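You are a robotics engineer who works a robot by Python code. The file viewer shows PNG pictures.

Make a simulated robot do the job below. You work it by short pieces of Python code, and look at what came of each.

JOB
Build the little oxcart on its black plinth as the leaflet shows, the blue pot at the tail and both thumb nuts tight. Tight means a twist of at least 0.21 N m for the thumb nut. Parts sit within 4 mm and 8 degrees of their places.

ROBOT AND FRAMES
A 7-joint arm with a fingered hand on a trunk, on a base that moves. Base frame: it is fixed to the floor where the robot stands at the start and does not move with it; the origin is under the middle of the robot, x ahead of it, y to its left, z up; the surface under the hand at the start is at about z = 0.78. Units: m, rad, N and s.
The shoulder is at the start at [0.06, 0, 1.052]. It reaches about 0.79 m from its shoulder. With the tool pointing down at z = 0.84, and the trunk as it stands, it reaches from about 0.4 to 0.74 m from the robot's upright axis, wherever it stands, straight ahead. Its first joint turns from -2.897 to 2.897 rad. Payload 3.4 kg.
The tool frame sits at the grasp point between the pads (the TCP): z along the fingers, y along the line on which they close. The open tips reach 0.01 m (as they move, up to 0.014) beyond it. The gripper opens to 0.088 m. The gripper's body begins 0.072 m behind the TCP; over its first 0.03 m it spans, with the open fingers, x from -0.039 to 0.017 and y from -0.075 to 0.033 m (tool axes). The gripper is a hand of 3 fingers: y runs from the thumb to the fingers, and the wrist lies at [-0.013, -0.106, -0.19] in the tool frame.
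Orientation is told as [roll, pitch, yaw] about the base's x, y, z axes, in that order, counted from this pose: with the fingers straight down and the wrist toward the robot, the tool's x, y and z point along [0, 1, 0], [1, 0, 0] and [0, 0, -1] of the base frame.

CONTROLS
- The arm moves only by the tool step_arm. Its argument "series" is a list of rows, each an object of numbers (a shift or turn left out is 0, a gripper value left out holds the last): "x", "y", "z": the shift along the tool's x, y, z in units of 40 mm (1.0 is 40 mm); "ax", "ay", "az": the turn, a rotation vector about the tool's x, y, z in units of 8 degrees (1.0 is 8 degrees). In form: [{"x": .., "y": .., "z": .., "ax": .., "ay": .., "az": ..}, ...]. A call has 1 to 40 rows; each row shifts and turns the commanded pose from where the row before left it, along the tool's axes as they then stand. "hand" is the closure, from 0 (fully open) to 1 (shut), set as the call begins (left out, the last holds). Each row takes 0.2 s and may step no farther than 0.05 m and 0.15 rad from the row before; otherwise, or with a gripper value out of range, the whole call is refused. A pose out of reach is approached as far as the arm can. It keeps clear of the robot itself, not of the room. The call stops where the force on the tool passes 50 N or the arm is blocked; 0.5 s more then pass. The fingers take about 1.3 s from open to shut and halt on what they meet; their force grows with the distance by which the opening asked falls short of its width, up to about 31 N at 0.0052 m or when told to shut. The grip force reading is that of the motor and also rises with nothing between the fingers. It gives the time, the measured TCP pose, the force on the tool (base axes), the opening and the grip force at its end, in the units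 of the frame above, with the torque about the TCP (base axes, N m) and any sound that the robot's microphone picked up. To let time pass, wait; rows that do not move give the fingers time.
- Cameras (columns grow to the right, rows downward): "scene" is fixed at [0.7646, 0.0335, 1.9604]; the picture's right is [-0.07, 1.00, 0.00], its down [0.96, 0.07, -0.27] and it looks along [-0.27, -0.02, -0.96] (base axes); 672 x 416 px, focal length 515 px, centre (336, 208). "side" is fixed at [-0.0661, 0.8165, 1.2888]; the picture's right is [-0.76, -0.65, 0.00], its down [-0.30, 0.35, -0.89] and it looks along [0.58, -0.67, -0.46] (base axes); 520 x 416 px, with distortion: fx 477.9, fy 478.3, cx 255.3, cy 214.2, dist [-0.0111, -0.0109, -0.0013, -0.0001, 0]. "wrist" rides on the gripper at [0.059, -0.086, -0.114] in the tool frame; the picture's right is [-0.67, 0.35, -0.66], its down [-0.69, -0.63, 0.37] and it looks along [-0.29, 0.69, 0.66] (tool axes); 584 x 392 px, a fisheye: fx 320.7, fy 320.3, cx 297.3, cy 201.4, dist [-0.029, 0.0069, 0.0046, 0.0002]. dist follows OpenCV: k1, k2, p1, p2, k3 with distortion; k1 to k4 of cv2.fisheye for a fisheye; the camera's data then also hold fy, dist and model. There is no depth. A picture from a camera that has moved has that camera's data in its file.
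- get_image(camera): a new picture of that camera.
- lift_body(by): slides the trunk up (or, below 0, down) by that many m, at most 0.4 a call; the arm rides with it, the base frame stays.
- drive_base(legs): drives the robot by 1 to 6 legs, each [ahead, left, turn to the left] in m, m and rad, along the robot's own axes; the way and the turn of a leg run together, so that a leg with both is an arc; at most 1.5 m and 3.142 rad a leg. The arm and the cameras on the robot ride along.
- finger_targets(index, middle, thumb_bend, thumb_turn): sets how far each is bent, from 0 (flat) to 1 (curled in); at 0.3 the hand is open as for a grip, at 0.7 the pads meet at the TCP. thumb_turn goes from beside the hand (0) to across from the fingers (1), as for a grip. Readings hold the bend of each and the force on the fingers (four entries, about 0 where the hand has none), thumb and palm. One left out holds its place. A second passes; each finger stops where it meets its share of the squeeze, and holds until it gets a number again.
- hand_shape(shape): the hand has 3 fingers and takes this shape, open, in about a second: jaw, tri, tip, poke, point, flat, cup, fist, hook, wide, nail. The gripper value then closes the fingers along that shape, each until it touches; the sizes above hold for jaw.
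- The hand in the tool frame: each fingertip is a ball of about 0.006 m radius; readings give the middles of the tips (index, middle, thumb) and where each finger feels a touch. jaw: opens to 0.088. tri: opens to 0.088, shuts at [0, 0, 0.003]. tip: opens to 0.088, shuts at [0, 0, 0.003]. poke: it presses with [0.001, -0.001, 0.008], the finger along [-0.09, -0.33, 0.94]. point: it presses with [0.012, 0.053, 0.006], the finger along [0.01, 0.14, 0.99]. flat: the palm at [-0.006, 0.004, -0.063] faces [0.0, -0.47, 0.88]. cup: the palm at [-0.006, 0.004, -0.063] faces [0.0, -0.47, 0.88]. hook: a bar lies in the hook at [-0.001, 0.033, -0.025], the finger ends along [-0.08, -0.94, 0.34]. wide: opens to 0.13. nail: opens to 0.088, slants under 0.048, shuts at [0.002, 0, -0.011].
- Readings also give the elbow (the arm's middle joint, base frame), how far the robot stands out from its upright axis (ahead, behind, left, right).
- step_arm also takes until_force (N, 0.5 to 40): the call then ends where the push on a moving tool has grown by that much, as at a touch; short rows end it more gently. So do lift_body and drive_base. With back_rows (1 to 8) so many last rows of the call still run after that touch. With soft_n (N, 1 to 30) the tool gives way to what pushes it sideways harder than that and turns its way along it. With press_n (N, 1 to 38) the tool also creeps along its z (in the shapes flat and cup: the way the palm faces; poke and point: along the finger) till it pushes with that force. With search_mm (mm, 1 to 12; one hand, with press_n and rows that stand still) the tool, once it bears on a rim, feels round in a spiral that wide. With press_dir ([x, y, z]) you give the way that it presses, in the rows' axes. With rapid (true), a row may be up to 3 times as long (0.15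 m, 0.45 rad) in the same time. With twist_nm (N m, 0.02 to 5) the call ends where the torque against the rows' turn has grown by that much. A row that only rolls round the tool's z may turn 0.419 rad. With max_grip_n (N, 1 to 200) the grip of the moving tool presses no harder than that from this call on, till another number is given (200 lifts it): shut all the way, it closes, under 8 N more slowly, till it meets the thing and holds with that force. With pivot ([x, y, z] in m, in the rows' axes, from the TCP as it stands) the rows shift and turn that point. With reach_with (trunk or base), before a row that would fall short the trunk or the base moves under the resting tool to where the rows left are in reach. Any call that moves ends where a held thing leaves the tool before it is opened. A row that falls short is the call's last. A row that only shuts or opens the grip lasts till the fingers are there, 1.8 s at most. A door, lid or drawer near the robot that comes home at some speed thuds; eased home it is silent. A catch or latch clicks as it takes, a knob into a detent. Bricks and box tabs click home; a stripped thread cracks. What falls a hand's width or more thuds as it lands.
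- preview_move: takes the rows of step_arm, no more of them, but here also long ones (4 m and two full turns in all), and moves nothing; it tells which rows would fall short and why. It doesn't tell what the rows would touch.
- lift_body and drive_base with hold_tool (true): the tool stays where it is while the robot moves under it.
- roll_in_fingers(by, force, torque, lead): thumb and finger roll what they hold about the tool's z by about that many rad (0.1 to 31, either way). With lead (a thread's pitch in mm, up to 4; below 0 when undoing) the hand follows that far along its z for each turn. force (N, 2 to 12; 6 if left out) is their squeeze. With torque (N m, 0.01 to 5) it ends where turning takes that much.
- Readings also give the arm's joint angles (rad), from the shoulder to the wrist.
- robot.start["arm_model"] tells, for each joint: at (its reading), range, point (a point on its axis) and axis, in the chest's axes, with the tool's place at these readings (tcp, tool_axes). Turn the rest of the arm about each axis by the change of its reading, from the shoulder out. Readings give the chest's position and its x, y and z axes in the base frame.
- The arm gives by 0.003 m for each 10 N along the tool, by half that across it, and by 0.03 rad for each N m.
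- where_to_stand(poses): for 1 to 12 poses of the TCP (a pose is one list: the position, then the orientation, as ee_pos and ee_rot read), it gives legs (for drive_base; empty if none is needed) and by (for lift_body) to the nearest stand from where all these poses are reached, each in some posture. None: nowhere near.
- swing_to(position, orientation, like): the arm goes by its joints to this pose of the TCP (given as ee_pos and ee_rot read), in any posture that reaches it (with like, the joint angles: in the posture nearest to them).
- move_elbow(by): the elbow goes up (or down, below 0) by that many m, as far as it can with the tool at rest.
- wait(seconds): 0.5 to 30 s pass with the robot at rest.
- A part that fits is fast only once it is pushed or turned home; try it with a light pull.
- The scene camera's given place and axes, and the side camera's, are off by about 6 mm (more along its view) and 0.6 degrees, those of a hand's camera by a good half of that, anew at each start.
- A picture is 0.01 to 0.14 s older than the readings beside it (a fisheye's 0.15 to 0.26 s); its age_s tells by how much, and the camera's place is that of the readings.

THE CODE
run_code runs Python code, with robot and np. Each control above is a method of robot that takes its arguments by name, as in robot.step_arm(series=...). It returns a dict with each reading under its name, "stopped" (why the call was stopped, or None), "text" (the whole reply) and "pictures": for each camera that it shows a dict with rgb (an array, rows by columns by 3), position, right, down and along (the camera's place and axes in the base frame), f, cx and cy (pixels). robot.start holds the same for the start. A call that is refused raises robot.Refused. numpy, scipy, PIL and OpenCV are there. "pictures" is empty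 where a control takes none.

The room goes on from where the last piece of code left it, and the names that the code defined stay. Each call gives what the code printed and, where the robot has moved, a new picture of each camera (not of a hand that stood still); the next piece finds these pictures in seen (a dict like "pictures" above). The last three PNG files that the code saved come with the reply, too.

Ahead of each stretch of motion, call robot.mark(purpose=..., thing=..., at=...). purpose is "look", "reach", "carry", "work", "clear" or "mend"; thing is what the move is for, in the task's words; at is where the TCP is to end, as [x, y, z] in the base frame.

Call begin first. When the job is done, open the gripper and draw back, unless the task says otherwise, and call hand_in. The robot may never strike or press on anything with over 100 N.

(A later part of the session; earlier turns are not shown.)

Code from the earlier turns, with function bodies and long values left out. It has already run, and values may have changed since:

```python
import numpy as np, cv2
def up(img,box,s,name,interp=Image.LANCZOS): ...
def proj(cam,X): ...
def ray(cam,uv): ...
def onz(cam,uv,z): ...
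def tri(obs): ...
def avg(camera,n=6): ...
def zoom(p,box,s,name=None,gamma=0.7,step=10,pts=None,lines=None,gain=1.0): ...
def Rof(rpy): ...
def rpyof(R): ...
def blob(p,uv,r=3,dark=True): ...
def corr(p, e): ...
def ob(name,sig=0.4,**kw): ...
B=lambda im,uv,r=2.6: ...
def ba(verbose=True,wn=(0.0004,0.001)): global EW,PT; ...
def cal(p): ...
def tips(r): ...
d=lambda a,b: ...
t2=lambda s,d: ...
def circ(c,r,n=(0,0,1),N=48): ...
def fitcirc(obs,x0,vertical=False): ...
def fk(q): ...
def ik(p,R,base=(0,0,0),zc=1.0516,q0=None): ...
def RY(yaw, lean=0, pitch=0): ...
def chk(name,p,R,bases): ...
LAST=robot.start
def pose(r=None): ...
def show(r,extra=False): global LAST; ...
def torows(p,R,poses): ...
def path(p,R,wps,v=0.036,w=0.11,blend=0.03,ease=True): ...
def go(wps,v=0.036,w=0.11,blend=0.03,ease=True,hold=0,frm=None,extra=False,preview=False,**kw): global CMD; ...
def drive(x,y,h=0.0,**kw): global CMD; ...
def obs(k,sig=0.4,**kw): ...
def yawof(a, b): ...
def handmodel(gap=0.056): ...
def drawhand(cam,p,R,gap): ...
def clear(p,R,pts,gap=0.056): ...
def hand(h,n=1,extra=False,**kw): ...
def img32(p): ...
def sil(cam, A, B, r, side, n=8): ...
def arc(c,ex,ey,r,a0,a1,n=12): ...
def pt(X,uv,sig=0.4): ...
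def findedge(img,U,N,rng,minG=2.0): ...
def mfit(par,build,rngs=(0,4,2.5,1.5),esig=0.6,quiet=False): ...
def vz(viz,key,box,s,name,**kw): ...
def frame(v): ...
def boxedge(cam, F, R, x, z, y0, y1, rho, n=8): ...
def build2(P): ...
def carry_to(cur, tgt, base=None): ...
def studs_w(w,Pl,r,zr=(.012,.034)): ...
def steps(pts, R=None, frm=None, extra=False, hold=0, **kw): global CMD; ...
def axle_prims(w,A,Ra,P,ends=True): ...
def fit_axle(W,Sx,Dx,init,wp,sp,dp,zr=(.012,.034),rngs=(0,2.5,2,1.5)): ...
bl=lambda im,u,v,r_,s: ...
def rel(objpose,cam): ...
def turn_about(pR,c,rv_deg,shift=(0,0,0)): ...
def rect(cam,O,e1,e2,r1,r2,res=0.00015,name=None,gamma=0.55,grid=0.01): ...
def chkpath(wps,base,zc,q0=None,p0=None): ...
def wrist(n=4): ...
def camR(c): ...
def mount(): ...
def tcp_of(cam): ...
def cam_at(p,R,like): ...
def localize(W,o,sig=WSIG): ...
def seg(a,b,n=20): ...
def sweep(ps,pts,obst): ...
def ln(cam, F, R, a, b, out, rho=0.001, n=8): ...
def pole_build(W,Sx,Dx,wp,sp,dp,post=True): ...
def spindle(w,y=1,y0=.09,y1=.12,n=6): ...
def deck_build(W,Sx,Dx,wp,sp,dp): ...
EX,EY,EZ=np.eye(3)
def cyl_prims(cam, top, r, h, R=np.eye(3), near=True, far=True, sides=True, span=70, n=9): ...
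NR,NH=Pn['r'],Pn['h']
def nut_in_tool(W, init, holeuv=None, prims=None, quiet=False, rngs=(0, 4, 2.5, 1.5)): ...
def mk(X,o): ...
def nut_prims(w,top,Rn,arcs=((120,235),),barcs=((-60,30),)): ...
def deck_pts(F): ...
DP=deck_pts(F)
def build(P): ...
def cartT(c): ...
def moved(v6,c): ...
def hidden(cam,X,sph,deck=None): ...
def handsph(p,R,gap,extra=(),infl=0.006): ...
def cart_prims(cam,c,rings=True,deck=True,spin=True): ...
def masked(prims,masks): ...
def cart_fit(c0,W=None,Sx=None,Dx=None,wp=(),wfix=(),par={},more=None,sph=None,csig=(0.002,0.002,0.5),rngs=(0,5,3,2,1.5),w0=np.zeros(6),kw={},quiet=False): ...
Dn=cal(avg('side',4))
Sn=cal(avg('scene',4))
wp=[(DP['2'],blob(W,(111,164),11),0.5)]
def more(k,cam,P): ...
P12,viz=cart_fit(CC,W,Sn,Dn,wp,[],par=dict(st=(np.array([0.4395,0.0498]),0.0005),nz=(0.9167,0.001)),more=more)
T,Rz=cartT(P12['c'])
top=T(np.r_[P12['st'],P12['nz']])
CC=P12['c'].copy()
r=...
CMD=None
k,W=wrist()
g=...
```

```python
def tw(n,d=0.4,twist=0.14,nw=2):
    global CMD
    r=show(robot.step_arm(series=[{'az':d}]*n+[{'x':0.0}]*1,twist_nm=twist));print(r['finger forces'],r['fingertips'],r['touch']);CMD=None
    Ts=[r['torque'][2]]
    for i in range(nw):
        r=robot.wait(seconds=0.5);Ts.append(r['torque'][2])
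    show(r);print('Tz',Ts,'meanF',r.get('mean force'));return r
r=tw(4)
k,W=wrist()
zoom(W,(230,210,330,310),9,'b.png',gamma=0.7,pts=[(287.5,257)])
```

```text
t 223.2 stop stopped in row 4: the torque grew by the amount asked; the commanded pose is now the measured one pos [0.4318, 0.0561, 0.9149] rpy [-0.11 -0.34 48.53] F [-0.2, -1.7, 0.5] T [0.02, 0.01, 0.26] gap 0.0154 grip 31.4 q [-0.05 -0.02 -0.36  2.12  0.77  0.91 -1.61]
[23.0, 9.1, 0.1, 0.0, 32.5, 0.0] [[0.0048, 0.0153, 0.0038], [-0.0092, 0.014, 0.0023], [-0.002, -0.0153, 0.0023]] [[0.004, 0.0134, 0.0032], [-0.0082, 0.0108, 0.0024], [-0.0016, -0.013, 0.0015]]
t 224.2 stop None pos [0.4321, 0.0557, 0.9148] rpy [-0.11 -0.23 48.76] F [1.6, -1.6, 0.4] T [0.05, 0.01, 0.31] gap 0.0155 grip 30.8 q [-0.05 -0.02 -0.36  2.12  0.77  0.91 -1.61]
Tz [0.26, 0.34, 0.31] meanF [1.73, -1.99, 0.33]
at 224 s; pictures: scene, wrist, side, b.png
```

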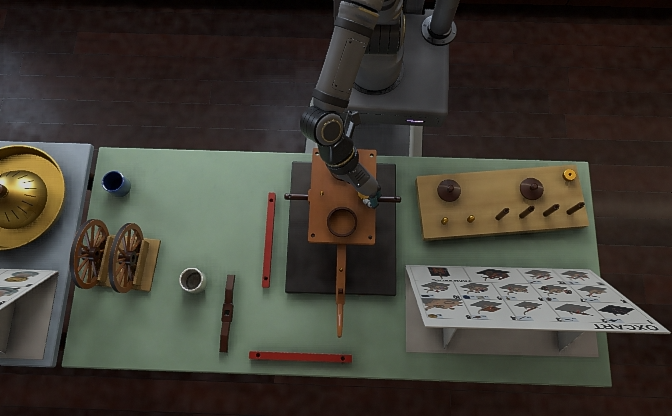

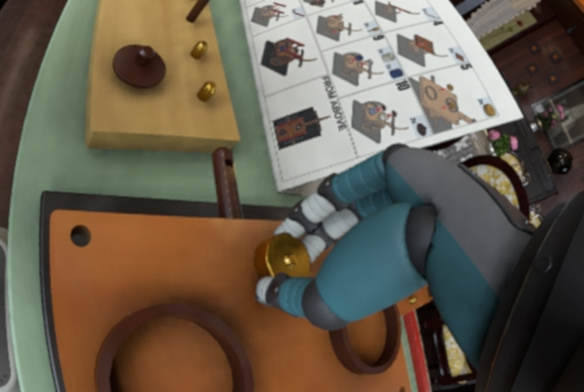

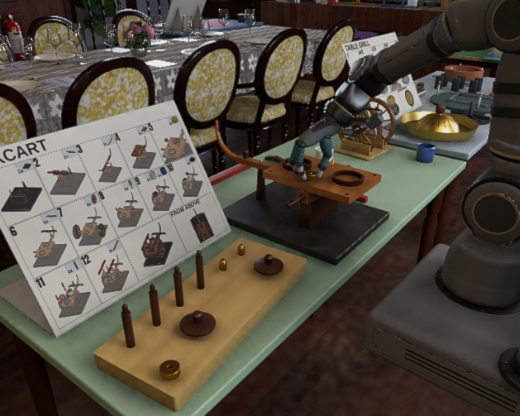

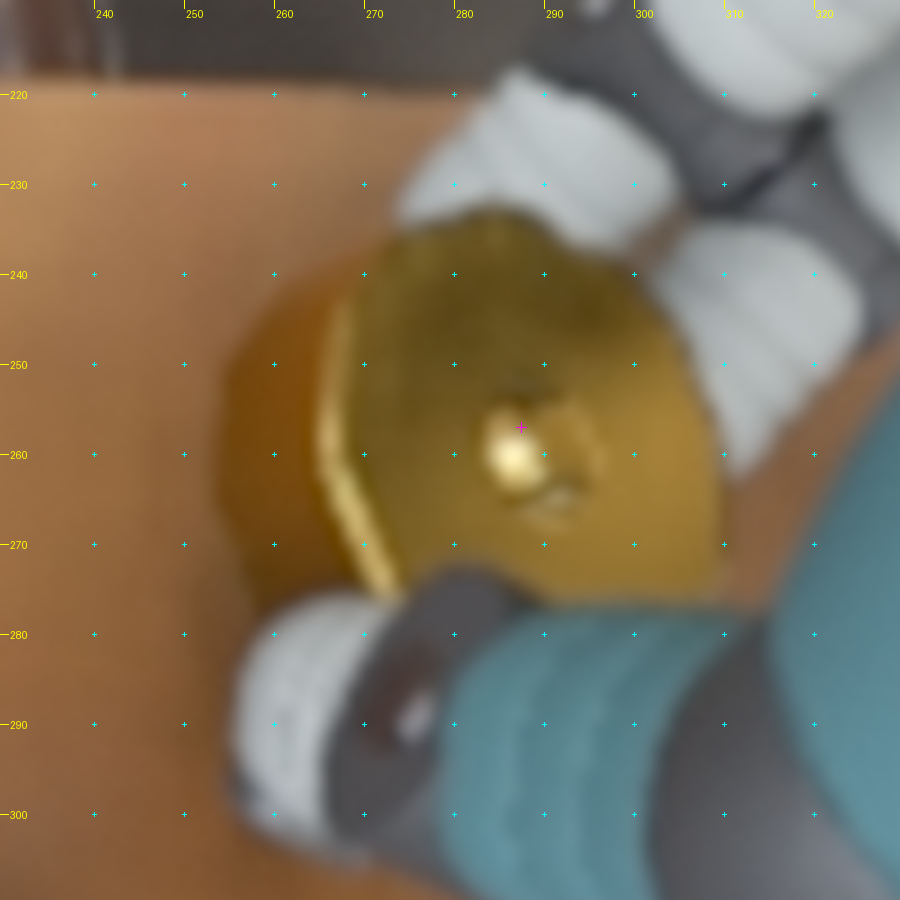

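```python
p,R=pose();CMD=None
robot.mark(purpose='clear',thing='thumb nut',at=[float(p[0]),float(p[1]),0.96])
r=hand(0.55,n=1)
n2=np.array([0.3212,0.5355,0.822]);R45=RY(45)
wps=[(p+[0,0,0.04],R),(np.array([0.37,0.30,0.96]),RY(47)),(n2+[0,-0.002,0.085],R45),(n2+[0,-0.002,0.028],R45)]
go(wps,frm=(p,R),preview=True)
robot.mark(purpose='reach',thing='second thumb nut',at=[0.3212,0.5335,0.82])
r=go(wps,frm=(p,R),v=0.04,blend=0.035)
r=show(robot.hand_shape(shape='tip'))
k,W=wrist();Dn=cal(avg('side',4));Sn=cal(avg('scene',4))
u=proj(W,n2[None])[0];print(u)
zoom(W,(u[0]-50,u[1]-45,u[0]+50,u[1]+45),10,'a.png',pts=[u])
u=proj(Dn,n2[None])[0];print(u)
zoom(Dn,(u[0]-60,u[1]-60,u[0]+60,u[1]+35),9,'b.png',pts=[u])
zoom(Sn,(270,140,410,305),6,'c.png')
```

```text
t 225.5 stop None pos [0.4312, 0.0566, 0.9152] rpy [-0.17 -0.4  48.24] F [0.4, -0.6, -0.7] T [-0.03, 0.01, -0.04] gap 0.0397 grip 0.0 q [-0.05 -0.02 -0.35  2.12  0.77  0.9  -1.6 ]
18 every row is in reach
fingertips at the last pose, as now bent (base frame): [[0.339, 0.558, 0.847], [0.349, 0.548, 0.848], [0.305, 0.517, 0.849]]
t 229.3 stop None pos [0.3239, 0.5371, 0.8501] rpy [-0.23 -0.17 44.69] F [0.5, 0.8, -0.4] T [0.0, -0.02, 0.0] gap 0.0398 grip 0.0 q [-0.8   0.52  0.41  1.67 -0.89  0.5   1.01]
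  rows 16 err mm [2.7 3.6 0.1] deg [-0.04 -0.28 -0.31]
t 230.2 stop None pos [0.3243, 0.5367, 0.8501] rpy [-0.23 -0.17 44.69] F [0.5, -0.3, 0.4] T [-0.01, -0.01, 0.0] gap 0.0768 grip 0.1 q [-0.8   0.52  0.41  1.67 -0.89  0.5   1.01]
[249.1987 273.8873]
[169.2018 366.7084]
at 231 s; pictures: scene, wrist, side, a.png, b.png, c.png
```

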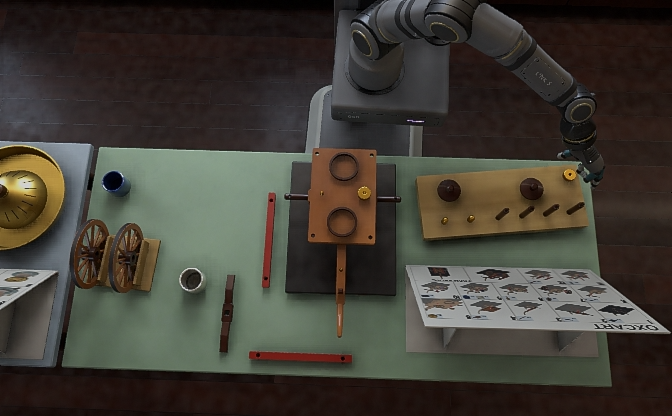

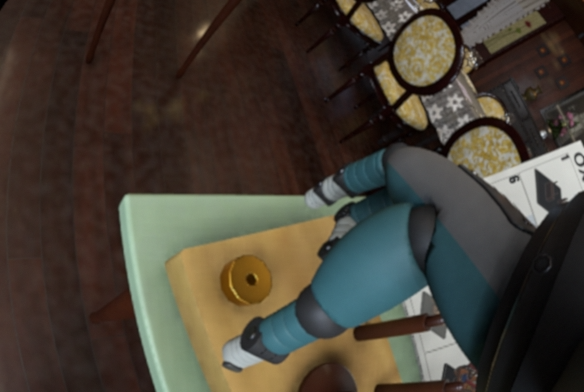

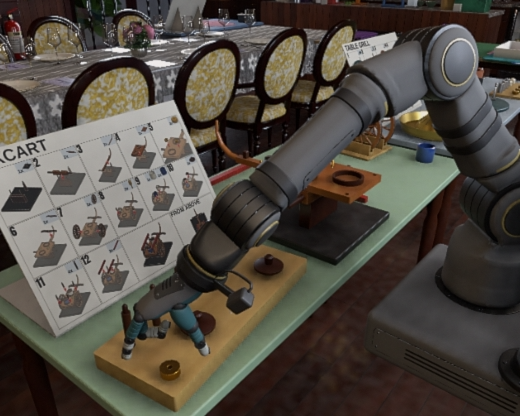

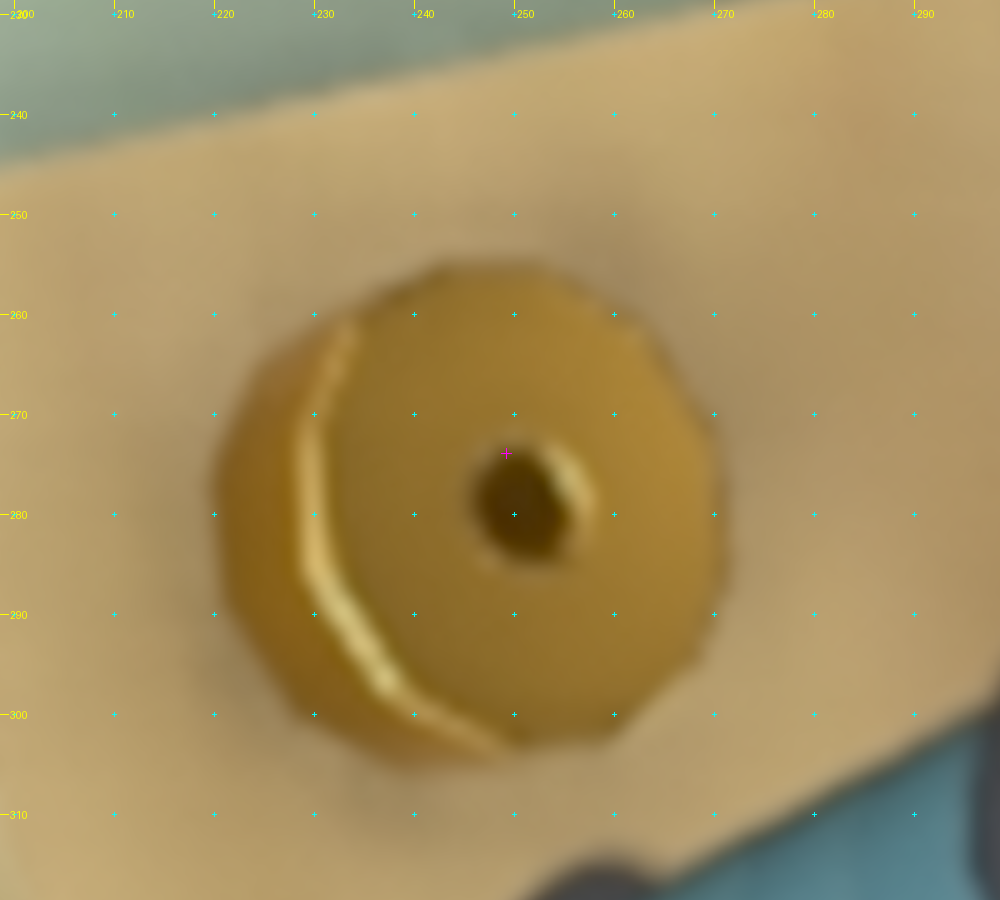

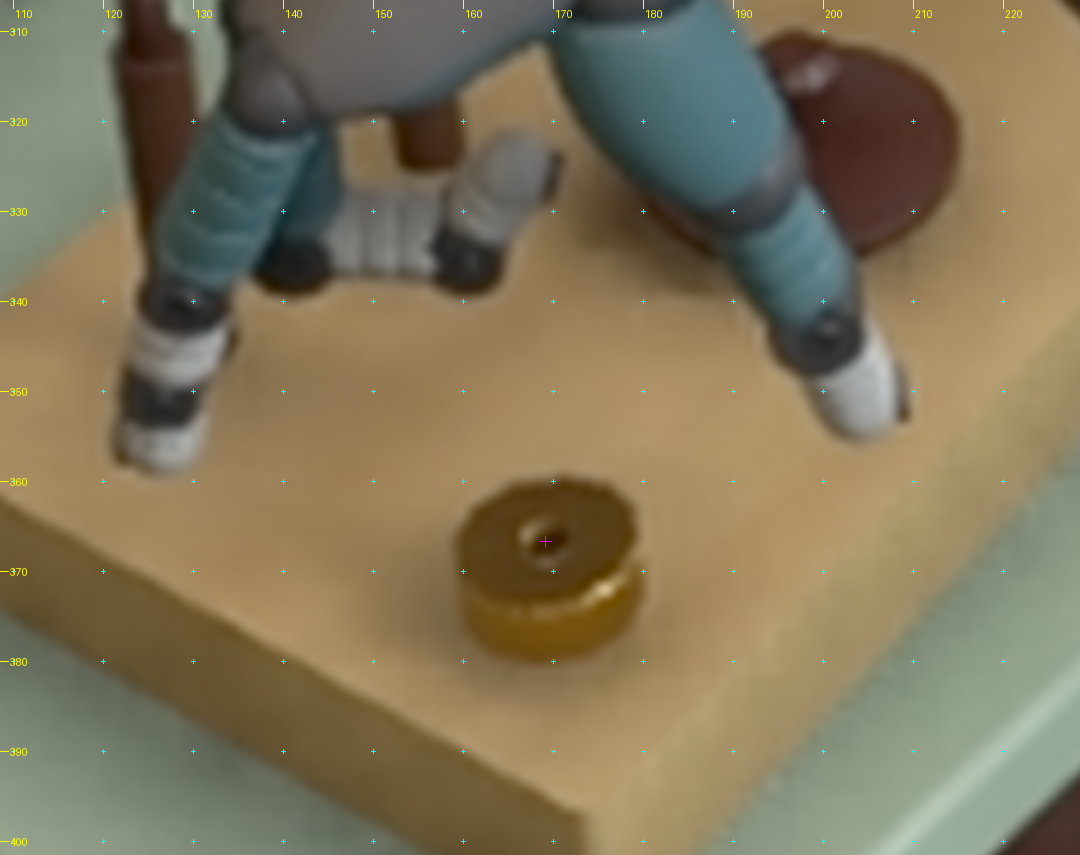

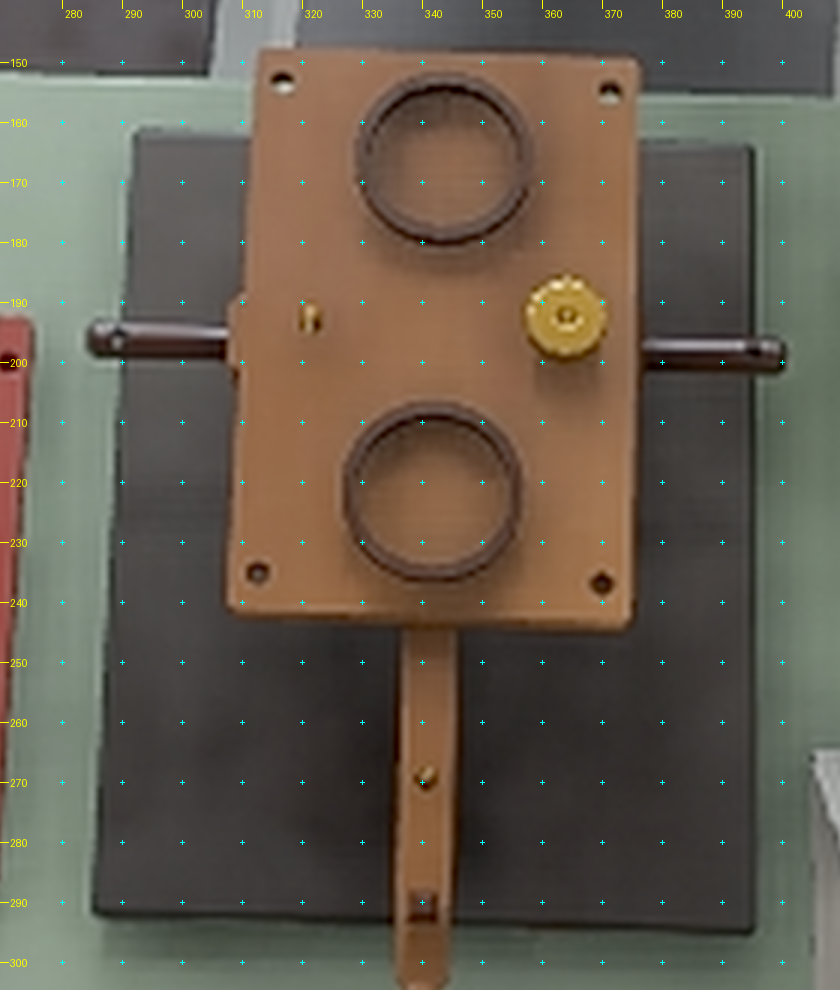

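```python
ft=np.array(LAST['fingertips']);print(ft)
def build(P):
    w=corr(W,P['w']);p,R=tcp_of(w);top=P['n']
    pw=nut_prims(w,top,np.eye(3),arcs=((95,265),),barcs=((-70,70),))+[pt(top,(251.6,279),0.5),pt(PT['bd4']+[0,0,0.001],(165,262),2.0)]
    pd=cyl_prims(Dn,top,NR,NH)+[pt(p+R@ft[0],(126,354.8),1.0),pt(p+R@ft[2],(204.3,350.8),1.0)]
    return [('W',w,pw),('D',Dn,pd)]
Pn,viz=mfit(dict(w=(np.zeros(6),[.002,.002,.002,.003,.003,.003]),n=(n2,0.0007)),build)
p,R=tcp_of(corr(W,Pn['w']));print(p,p-CMD[0],R.T@(Pn['n']-p))
vz(viz,'W',(150,220,300,320),7,'a.png');vz(viz,'D',(110,305,230,400),8,'b.png')
SCART=Sn
Pc,viz=cart_fit(CC,None,Sn,None,more=lambda k,cam,P:[pt(cartT(P['c'])[0](DP[n]),blob(Sn,uv,3),0.4) for n,uv in (('3',(312.6,235)),('4',(369.8,237)))])
```

```text
[[ 0.0006  0.0489  0.0013]
 [-0.007  -0.0031 -0.0361]
 [ 0.0003 -0.0507  0.0011]]
W [0.21, 0.09, [-0.0, -0.5], [16.1, -12.2]]
D [-0.1, 0.0, -0.08, 0.09, [-0.0, 0.6], [-0.9, 0.6]]
  w [-0.0012 -0.002   0.0016  0.0008 -0.0004  0.001 ] +- [0.0006 0.0007 0.0009 0.0029 0.0029 0.003 ]
  n [0.3212 0.5355 0.8222] +- [0.0004 0.0003 0.0005]
[0.3234 0.5392 0.8485] [ 0.0022  0.0057 -0.0015] [-0.0011 -0.0042  0.0263]
S [-0.01, -0.0, -0.05, 0.08, 0.05, -0.04, 0.04, -0.26, 0.55, -0.36, -0.13, -0.26, -0.66, -0.69, [0.0, 0.2], [-0.1, 0.3]]
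  c [-0.0057  0.0085 -0.2179] +- [0.0002 0.0002 0.0903]
at 231 s; pictures: a.png, b.png
```

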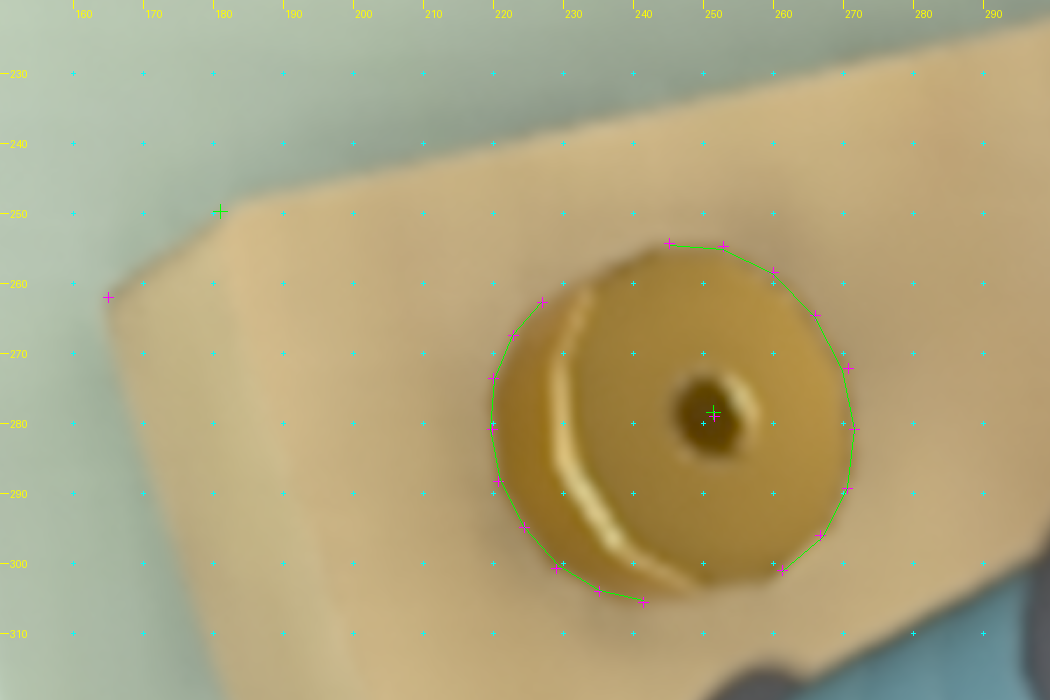

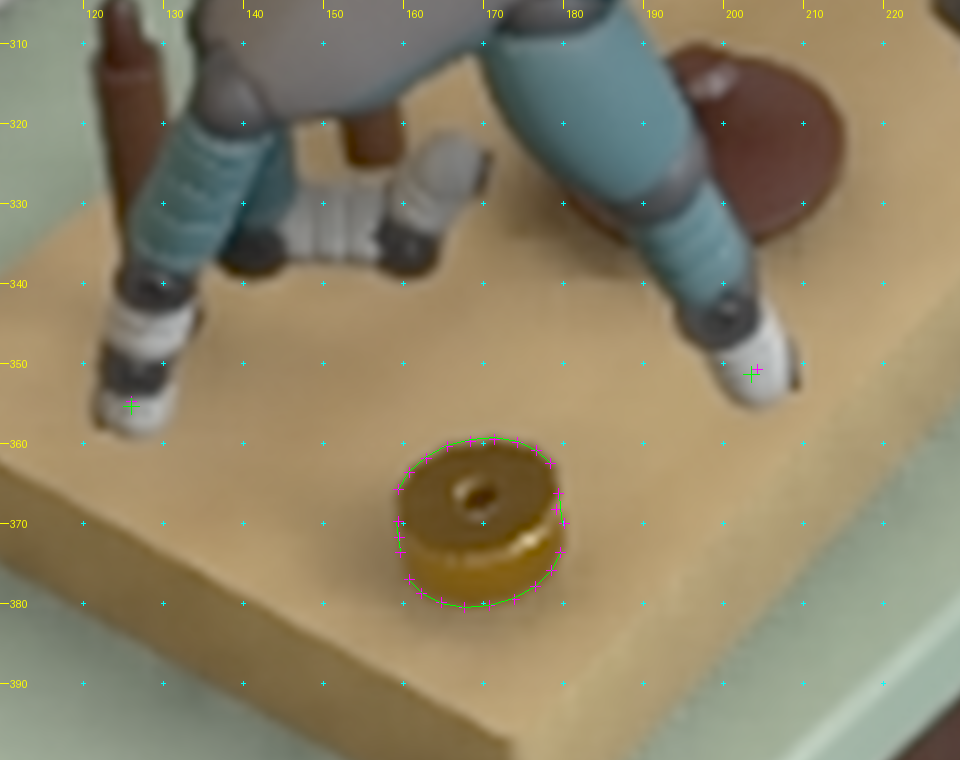

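```python
CC=(CC+Pc['c'])/2
p0,R0c=CMD;d=R0c@np.array([-0.0015,-0.0047,0.0275]);tg=p0+d
robot.mark(purpose='reach',thing='second thumb nut',at=tg.tolist())
r=go([(np.r_[tg[:2],tg[2]+0.014],R0c),(tg,R0c)],v=0.009,blend=0.004,hand=0.5,until_force=3,hold=1)
k,W=wrist()
zoom(W,(230,210,330,310),9,'a.png',gamma=0.7,pts=[(287.5,257)])
if not r['stopped']:
    r=hand(1.0,n=1,max_grip_n=12);print(r['finger forces'],r['fingertips'],r['touch'])
    k,W=wrist()
    zoom(W,(230,210,330,310),9,'b.png',gamma=0.7,pts=[(287.5,257)])
```

```text
t 232.4 stop None pos [0.3218, 0.5312, 0.8228] rpy [-0.23 -0.17 44.69] F [0.1, -0.3, -0.4] T [0.0, 0.0, 0.01] gap 0.044 grip 0.1 q [-0.85  0.55  0.34  1.72 -0.98  0.43  1.11]
  rows 6 err mm [2.9 2.1 0.3] deg [-0.04 -0.28 -0.31]
t 234.2 stop None pos [0.3219, 0.5313, 0.8228] rpy [-0.23 -0.17 44.69] F [-0.6, -0.4, 0.0] T [0.02, -0.01, 0.01] gap 0.0192 grip 11.8 q [-0.85  0.55  0.34  1.72 -0.98  0.43  1.11]
[12.1, 0.0, 0.1, 0.0, 12.0, 0.0] [[0.0009, 0.0152, 0.0038], [-0.007, -0.0035, -0.0446], [0.0004, -0.018, 0.0025]] [[0.0012, 0.0125, 0.0035], None, [0.0, -0.0147, 0.0028]]
at 234 s; pictures: scene, wrist, side, a.png, b.png
```

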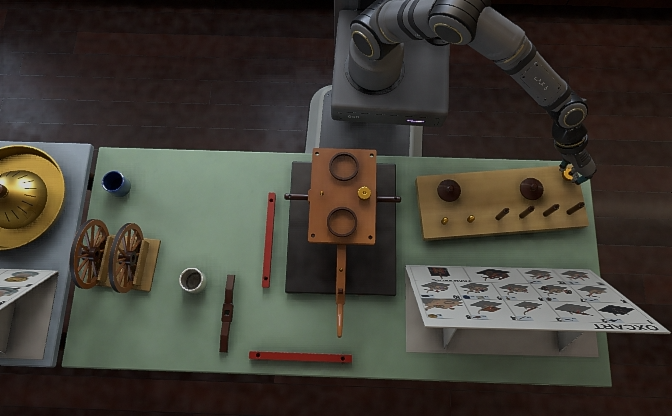

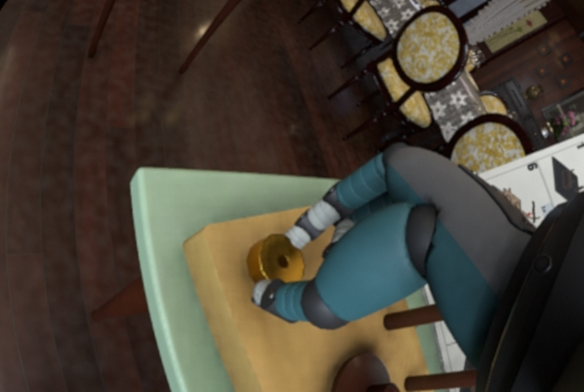

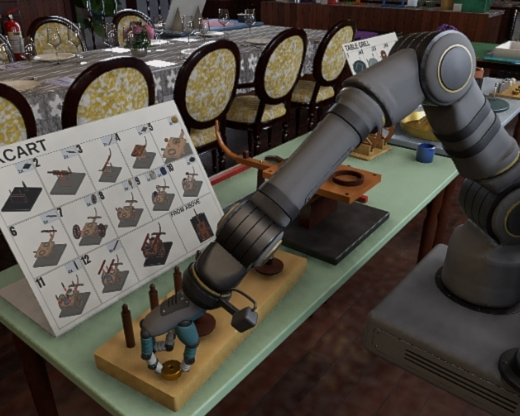

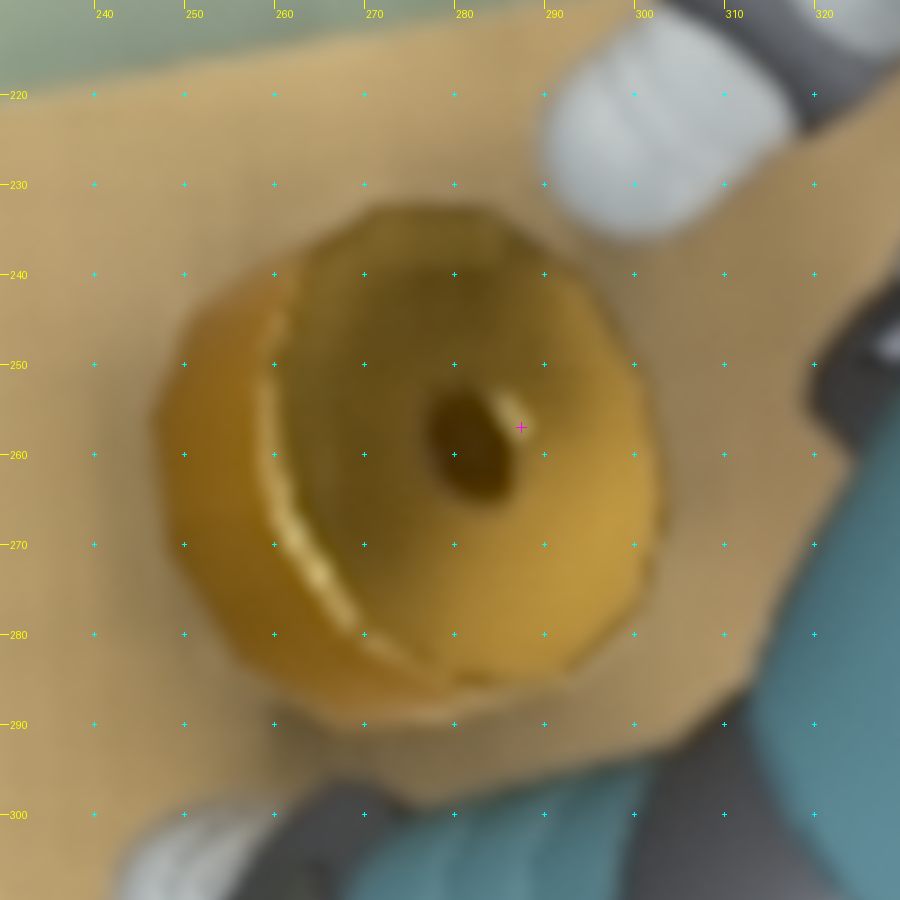

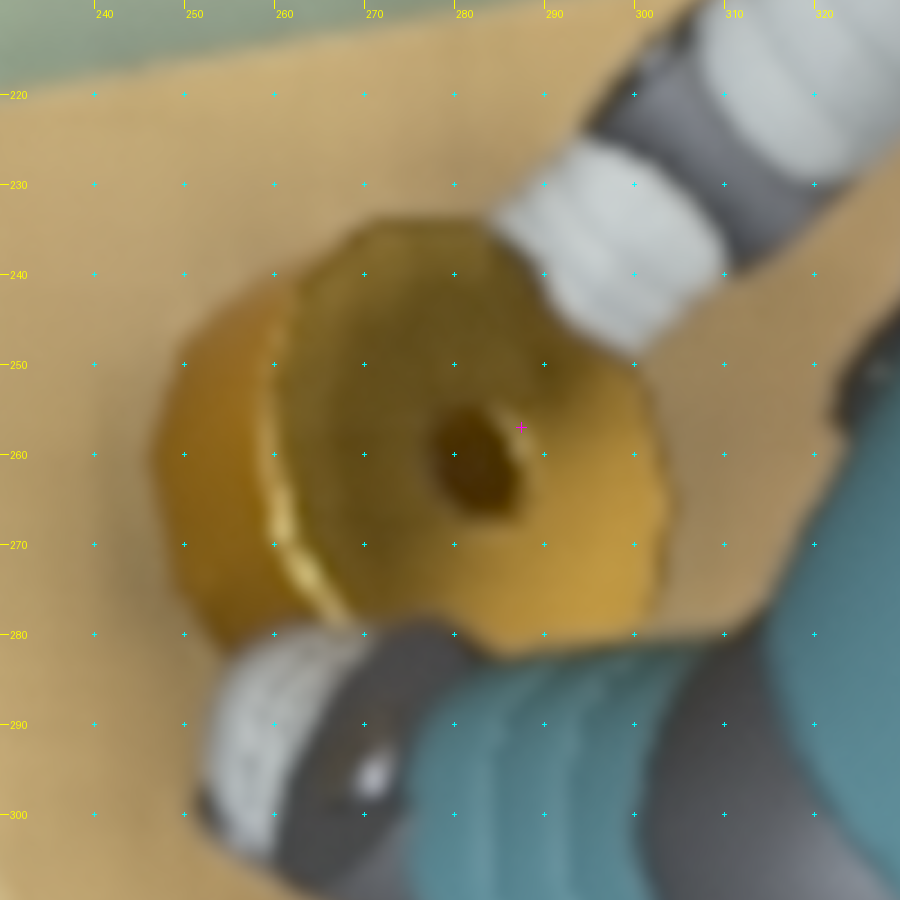

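```python
T,Rz=cartT(CC);stR=T([0.4432,-0.0399,0.9184]);print(stR)
R90=RY(90);tg=np.array([stR[0]+0.0005,stR[1]-0.003,0.937]);p0,R0c=CMD
wps=[(p0+[0,0,0.06],R0c),(np.array([0.345,0.42,0.945]),RY(50)),(np.array([0.41,0.15,0.975]),RY(70)),(tg+[0,0,0.035],R90),(tg,R90)]
go(wps,preview=True)
print(robot.preview_move(series=torows(p0,R0c,[(tg,R90),(tg-[0,0,0.022],R90),(tg-[0,0,0.022],RY(55))]))['text'])
robot.mark(purpose='carry',thing='second thumb nut',at=[float(tg[0]),float(tg[1]),0.92])
r=go(wps,v=0.04,blend=0.03,hold=2)
k,W=wrist();Dn=cal(avg('side',4));Sn=cal(avg('scene',4))
zoom(W,(0,0,584,392),2,'a.png',step=0)
zoom(W,(230,210,330,310),9,'b.png',gamma=0.7,pts=[(283,260.7)])
zoom(Dn,(305,130,365,180),16,'c.png',gamma=0.6)
```

```text
[ 0.4374 -0.0312  0.9184]
21 every row is in reach
fingertips at the last pose, as now bent (base frame): [[0.436, -0.017, 0.934], [0.443, -0.035, 0.983], [0.436, -0.05, 0.935]]
every row is in reach
fingertips at the last pose, as now bent (base frame): [[0.444, -0.02, 0.912], [0.44, -0.039, 0.961], [0.426, -0.047, 0.913]]
t 238.5 stop None pos [0.4362, -0.0333, 0.937] rpy [-0.11 -0.34 89.73] F [-0.3, -0.1, -0.8] T [-0.02, 0.03, 0.0] gap 0.0183 grip 11.8 q [ 0.37  0.38 -0.15  1.55  0.61  1.58 -2.2 ]
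  rows 21 err mm [-1.7  0.9  0. ] deg [ 0.34 -0.12 -0.28]
at 239 s; pictures: scene, wrist, side, a.png, b.png, c.png
```

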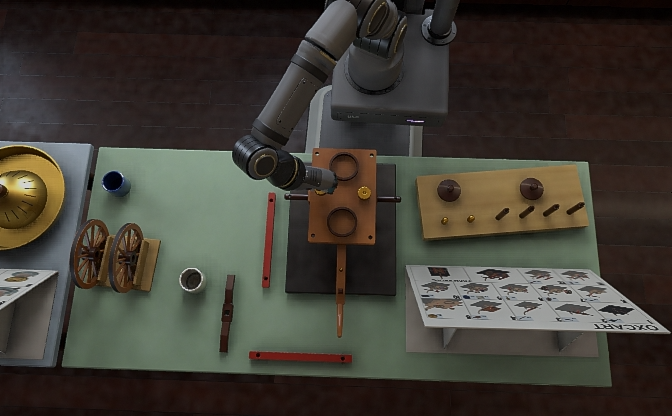

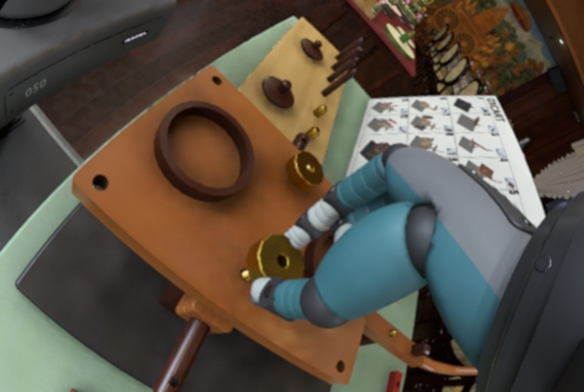

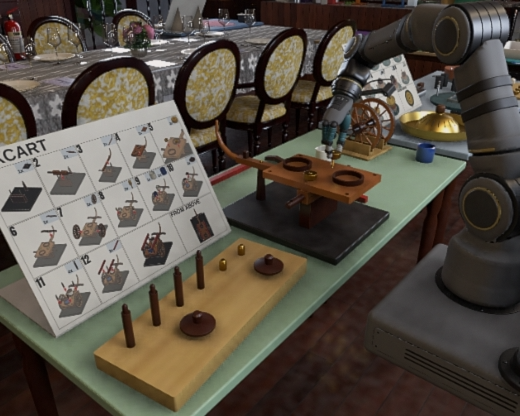

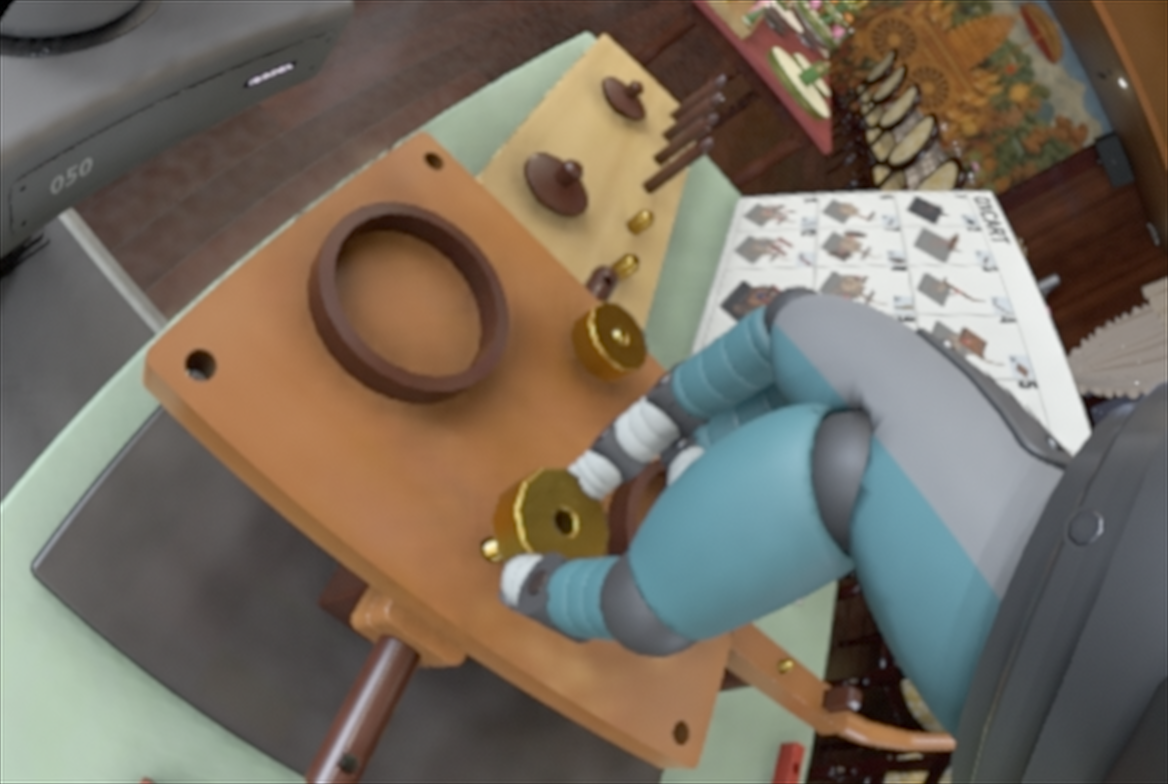

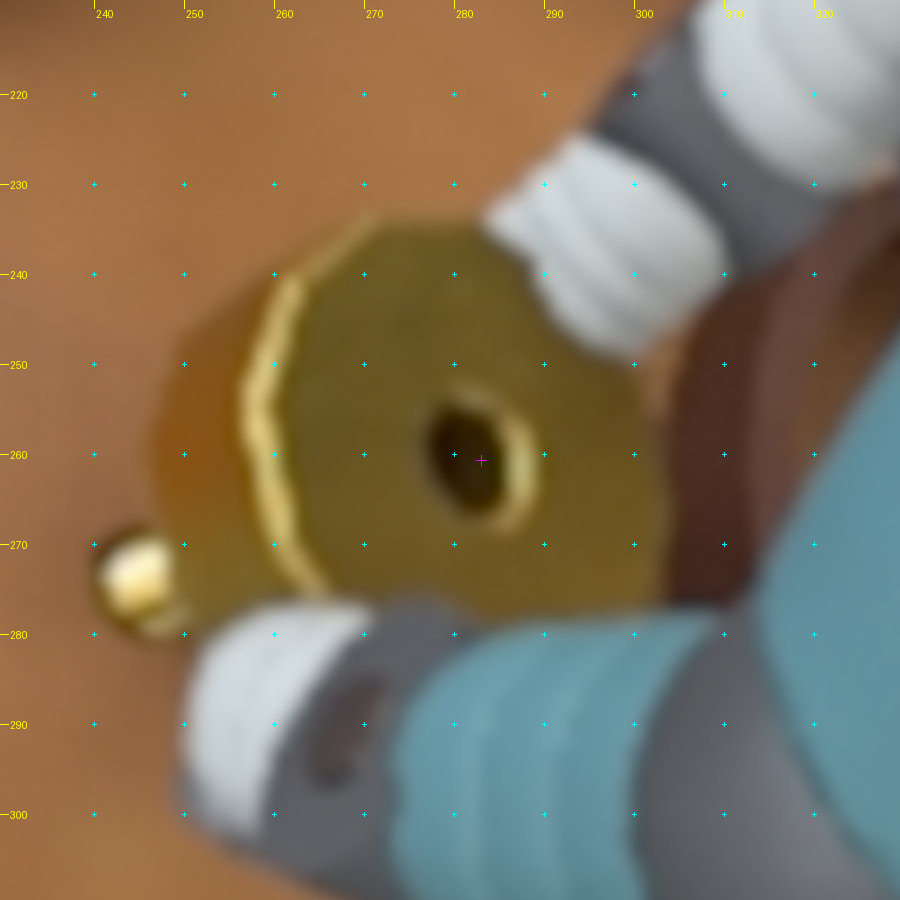

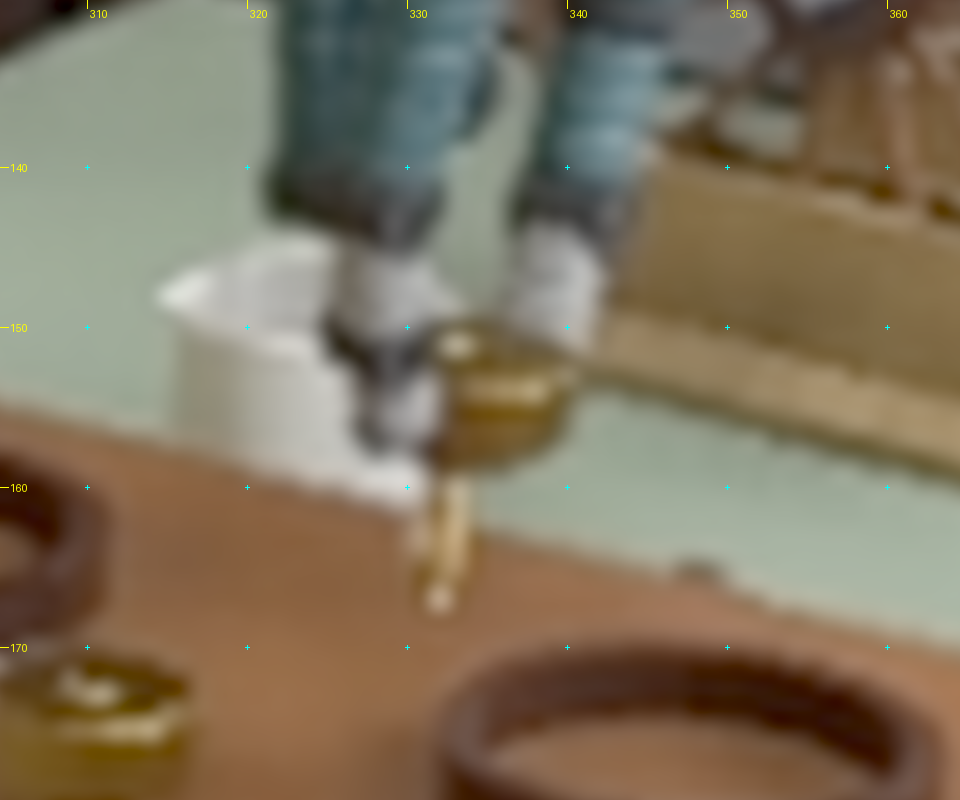

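```python
wp=[(DP['1'],blob(W,(100,182.5),11),0.5),(DP['2'],blob(W,(217,80),7),0.5),(DP['3'],blob(W,(340.5,366),8),0.5),(DP['spR'],blob(W,(174,382),5),1.5)]
def more(k,cam,P):
    T,Rz=cartT(P['c']);p,R=tcp_of(corr(W,P['w']));top=p+R@P['nt'];sb=T(np.r_[P['st'],0.904]);nl=T(np.r_[P['sl'],P['nz']])
    if k=='W': return nut_prims(cam,top,np.eye(3),arcs=((120,150),(215,250)),barcs=((-75,-5),))+[pt(top,(282.9,260.8),0.5),pt(sb,(245.9,274.4),0.7),pt(nl,(310.2,169),0.6)]+nut_prims(cam,nl,np.eye(3),arcs=((130,260),),barcs=((-70,70),))
    if k=='D': 
        v=cam['position']-top;a=np.degrees(np.arctan2(v[1],v[0]))
        return [arc(top-NH*EZ,EX,EY,NR,a-5,a+70,7),sil(cam,top-.003*EZ,top-.009*EZ,NR,cam['right'],3),pt(sb+[0,0,0.008],(332.3,163),0.4)]
    return []
P13,viz=cart_fit(CC,W,Sn,Dn,wp,[],par=dict(st=(np.array([0.4432,-0.0399]),0.0007),sl=(np.array([0.4395,0.0500]),0.0007),nz=(0.9167,0.0005),nt=(np.array([0.0004,0.0002,0.0]),0.0008)),more=more,csig=(0.0005,0.0005,0.2))
vz(viz,'W',(0,0,584,392),2,'a.png',step=0);vz(viz,'W',(230,210,330,310),9,'b.png');vz(viz,'D',(305,130,365,180),16,'c.png')
T,Rz=cartT(P13['c']);top=P13['p']+P13['R']@P13['nt'];sb=T(np.r_[P13['st'],0.9184]);print('nut bottom - stud tip',np.round((top-NH*EZ-sb)*1000,1),sb)
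```

```text
W [0.09, -0.47, -0.7, -0.53, -0.3, 0.09, 0.78, -0.07, -0.11, -0.35, [-0.8, -0.3], [-0.0, -0.8], [0.8, 0.3], [-1.3, 1.4], 0.48, 0.01, 0.19, [-0.1, -0.3], [-0.0, -0.0], [-0.3, -1.3], 0.09, 0.0]
S [0.16, 0.13, -0.03, 0.02, 0.05, -0.02, -0.01, -0.25, 0.55, -0.35, -0.25, -0.95, -0.59, -0.77]
D [-0.21, -0.29, -0.58, 0.08, -0.56, 0.13, 0.37, 1.74, -0.02, -0.19, 0.68, -0.94, [-0.3, -0.4]]
  c [-0.0058  0.0089 -0.3061] +- [0.0001 0.0002 0.0773]
  st [ 0.4428 -0.04  ] +- [0.0003 0.0004]
  sl [0.4394 0.0512] +- [0.0002 0.0005]
  nz 0.9174 +- 0.0004
  nt [ 0.0003 -0.0003  0.0004] +- [0.0002 0.0003 0.0004]
  w [-0.0004 -0.002   0.0002 -0.0013  0.0073  0.0007] +- [0.0003 0.0004 0.0002 0.0017 0.0016 0.0014]
tcp [ 0.4363 -0.0315  0.9384] [-0.3  -0.46 89.35] vs cmd [-1.7  2.8  1.4] vs read [0.1 1.8 1.4]
nut bottom - stud tip [-0.8 -0.6  8.3] [ 0.4368 -0.0311  0.9184]
at 239 s; pictures: a.png, b.png, c.png
```

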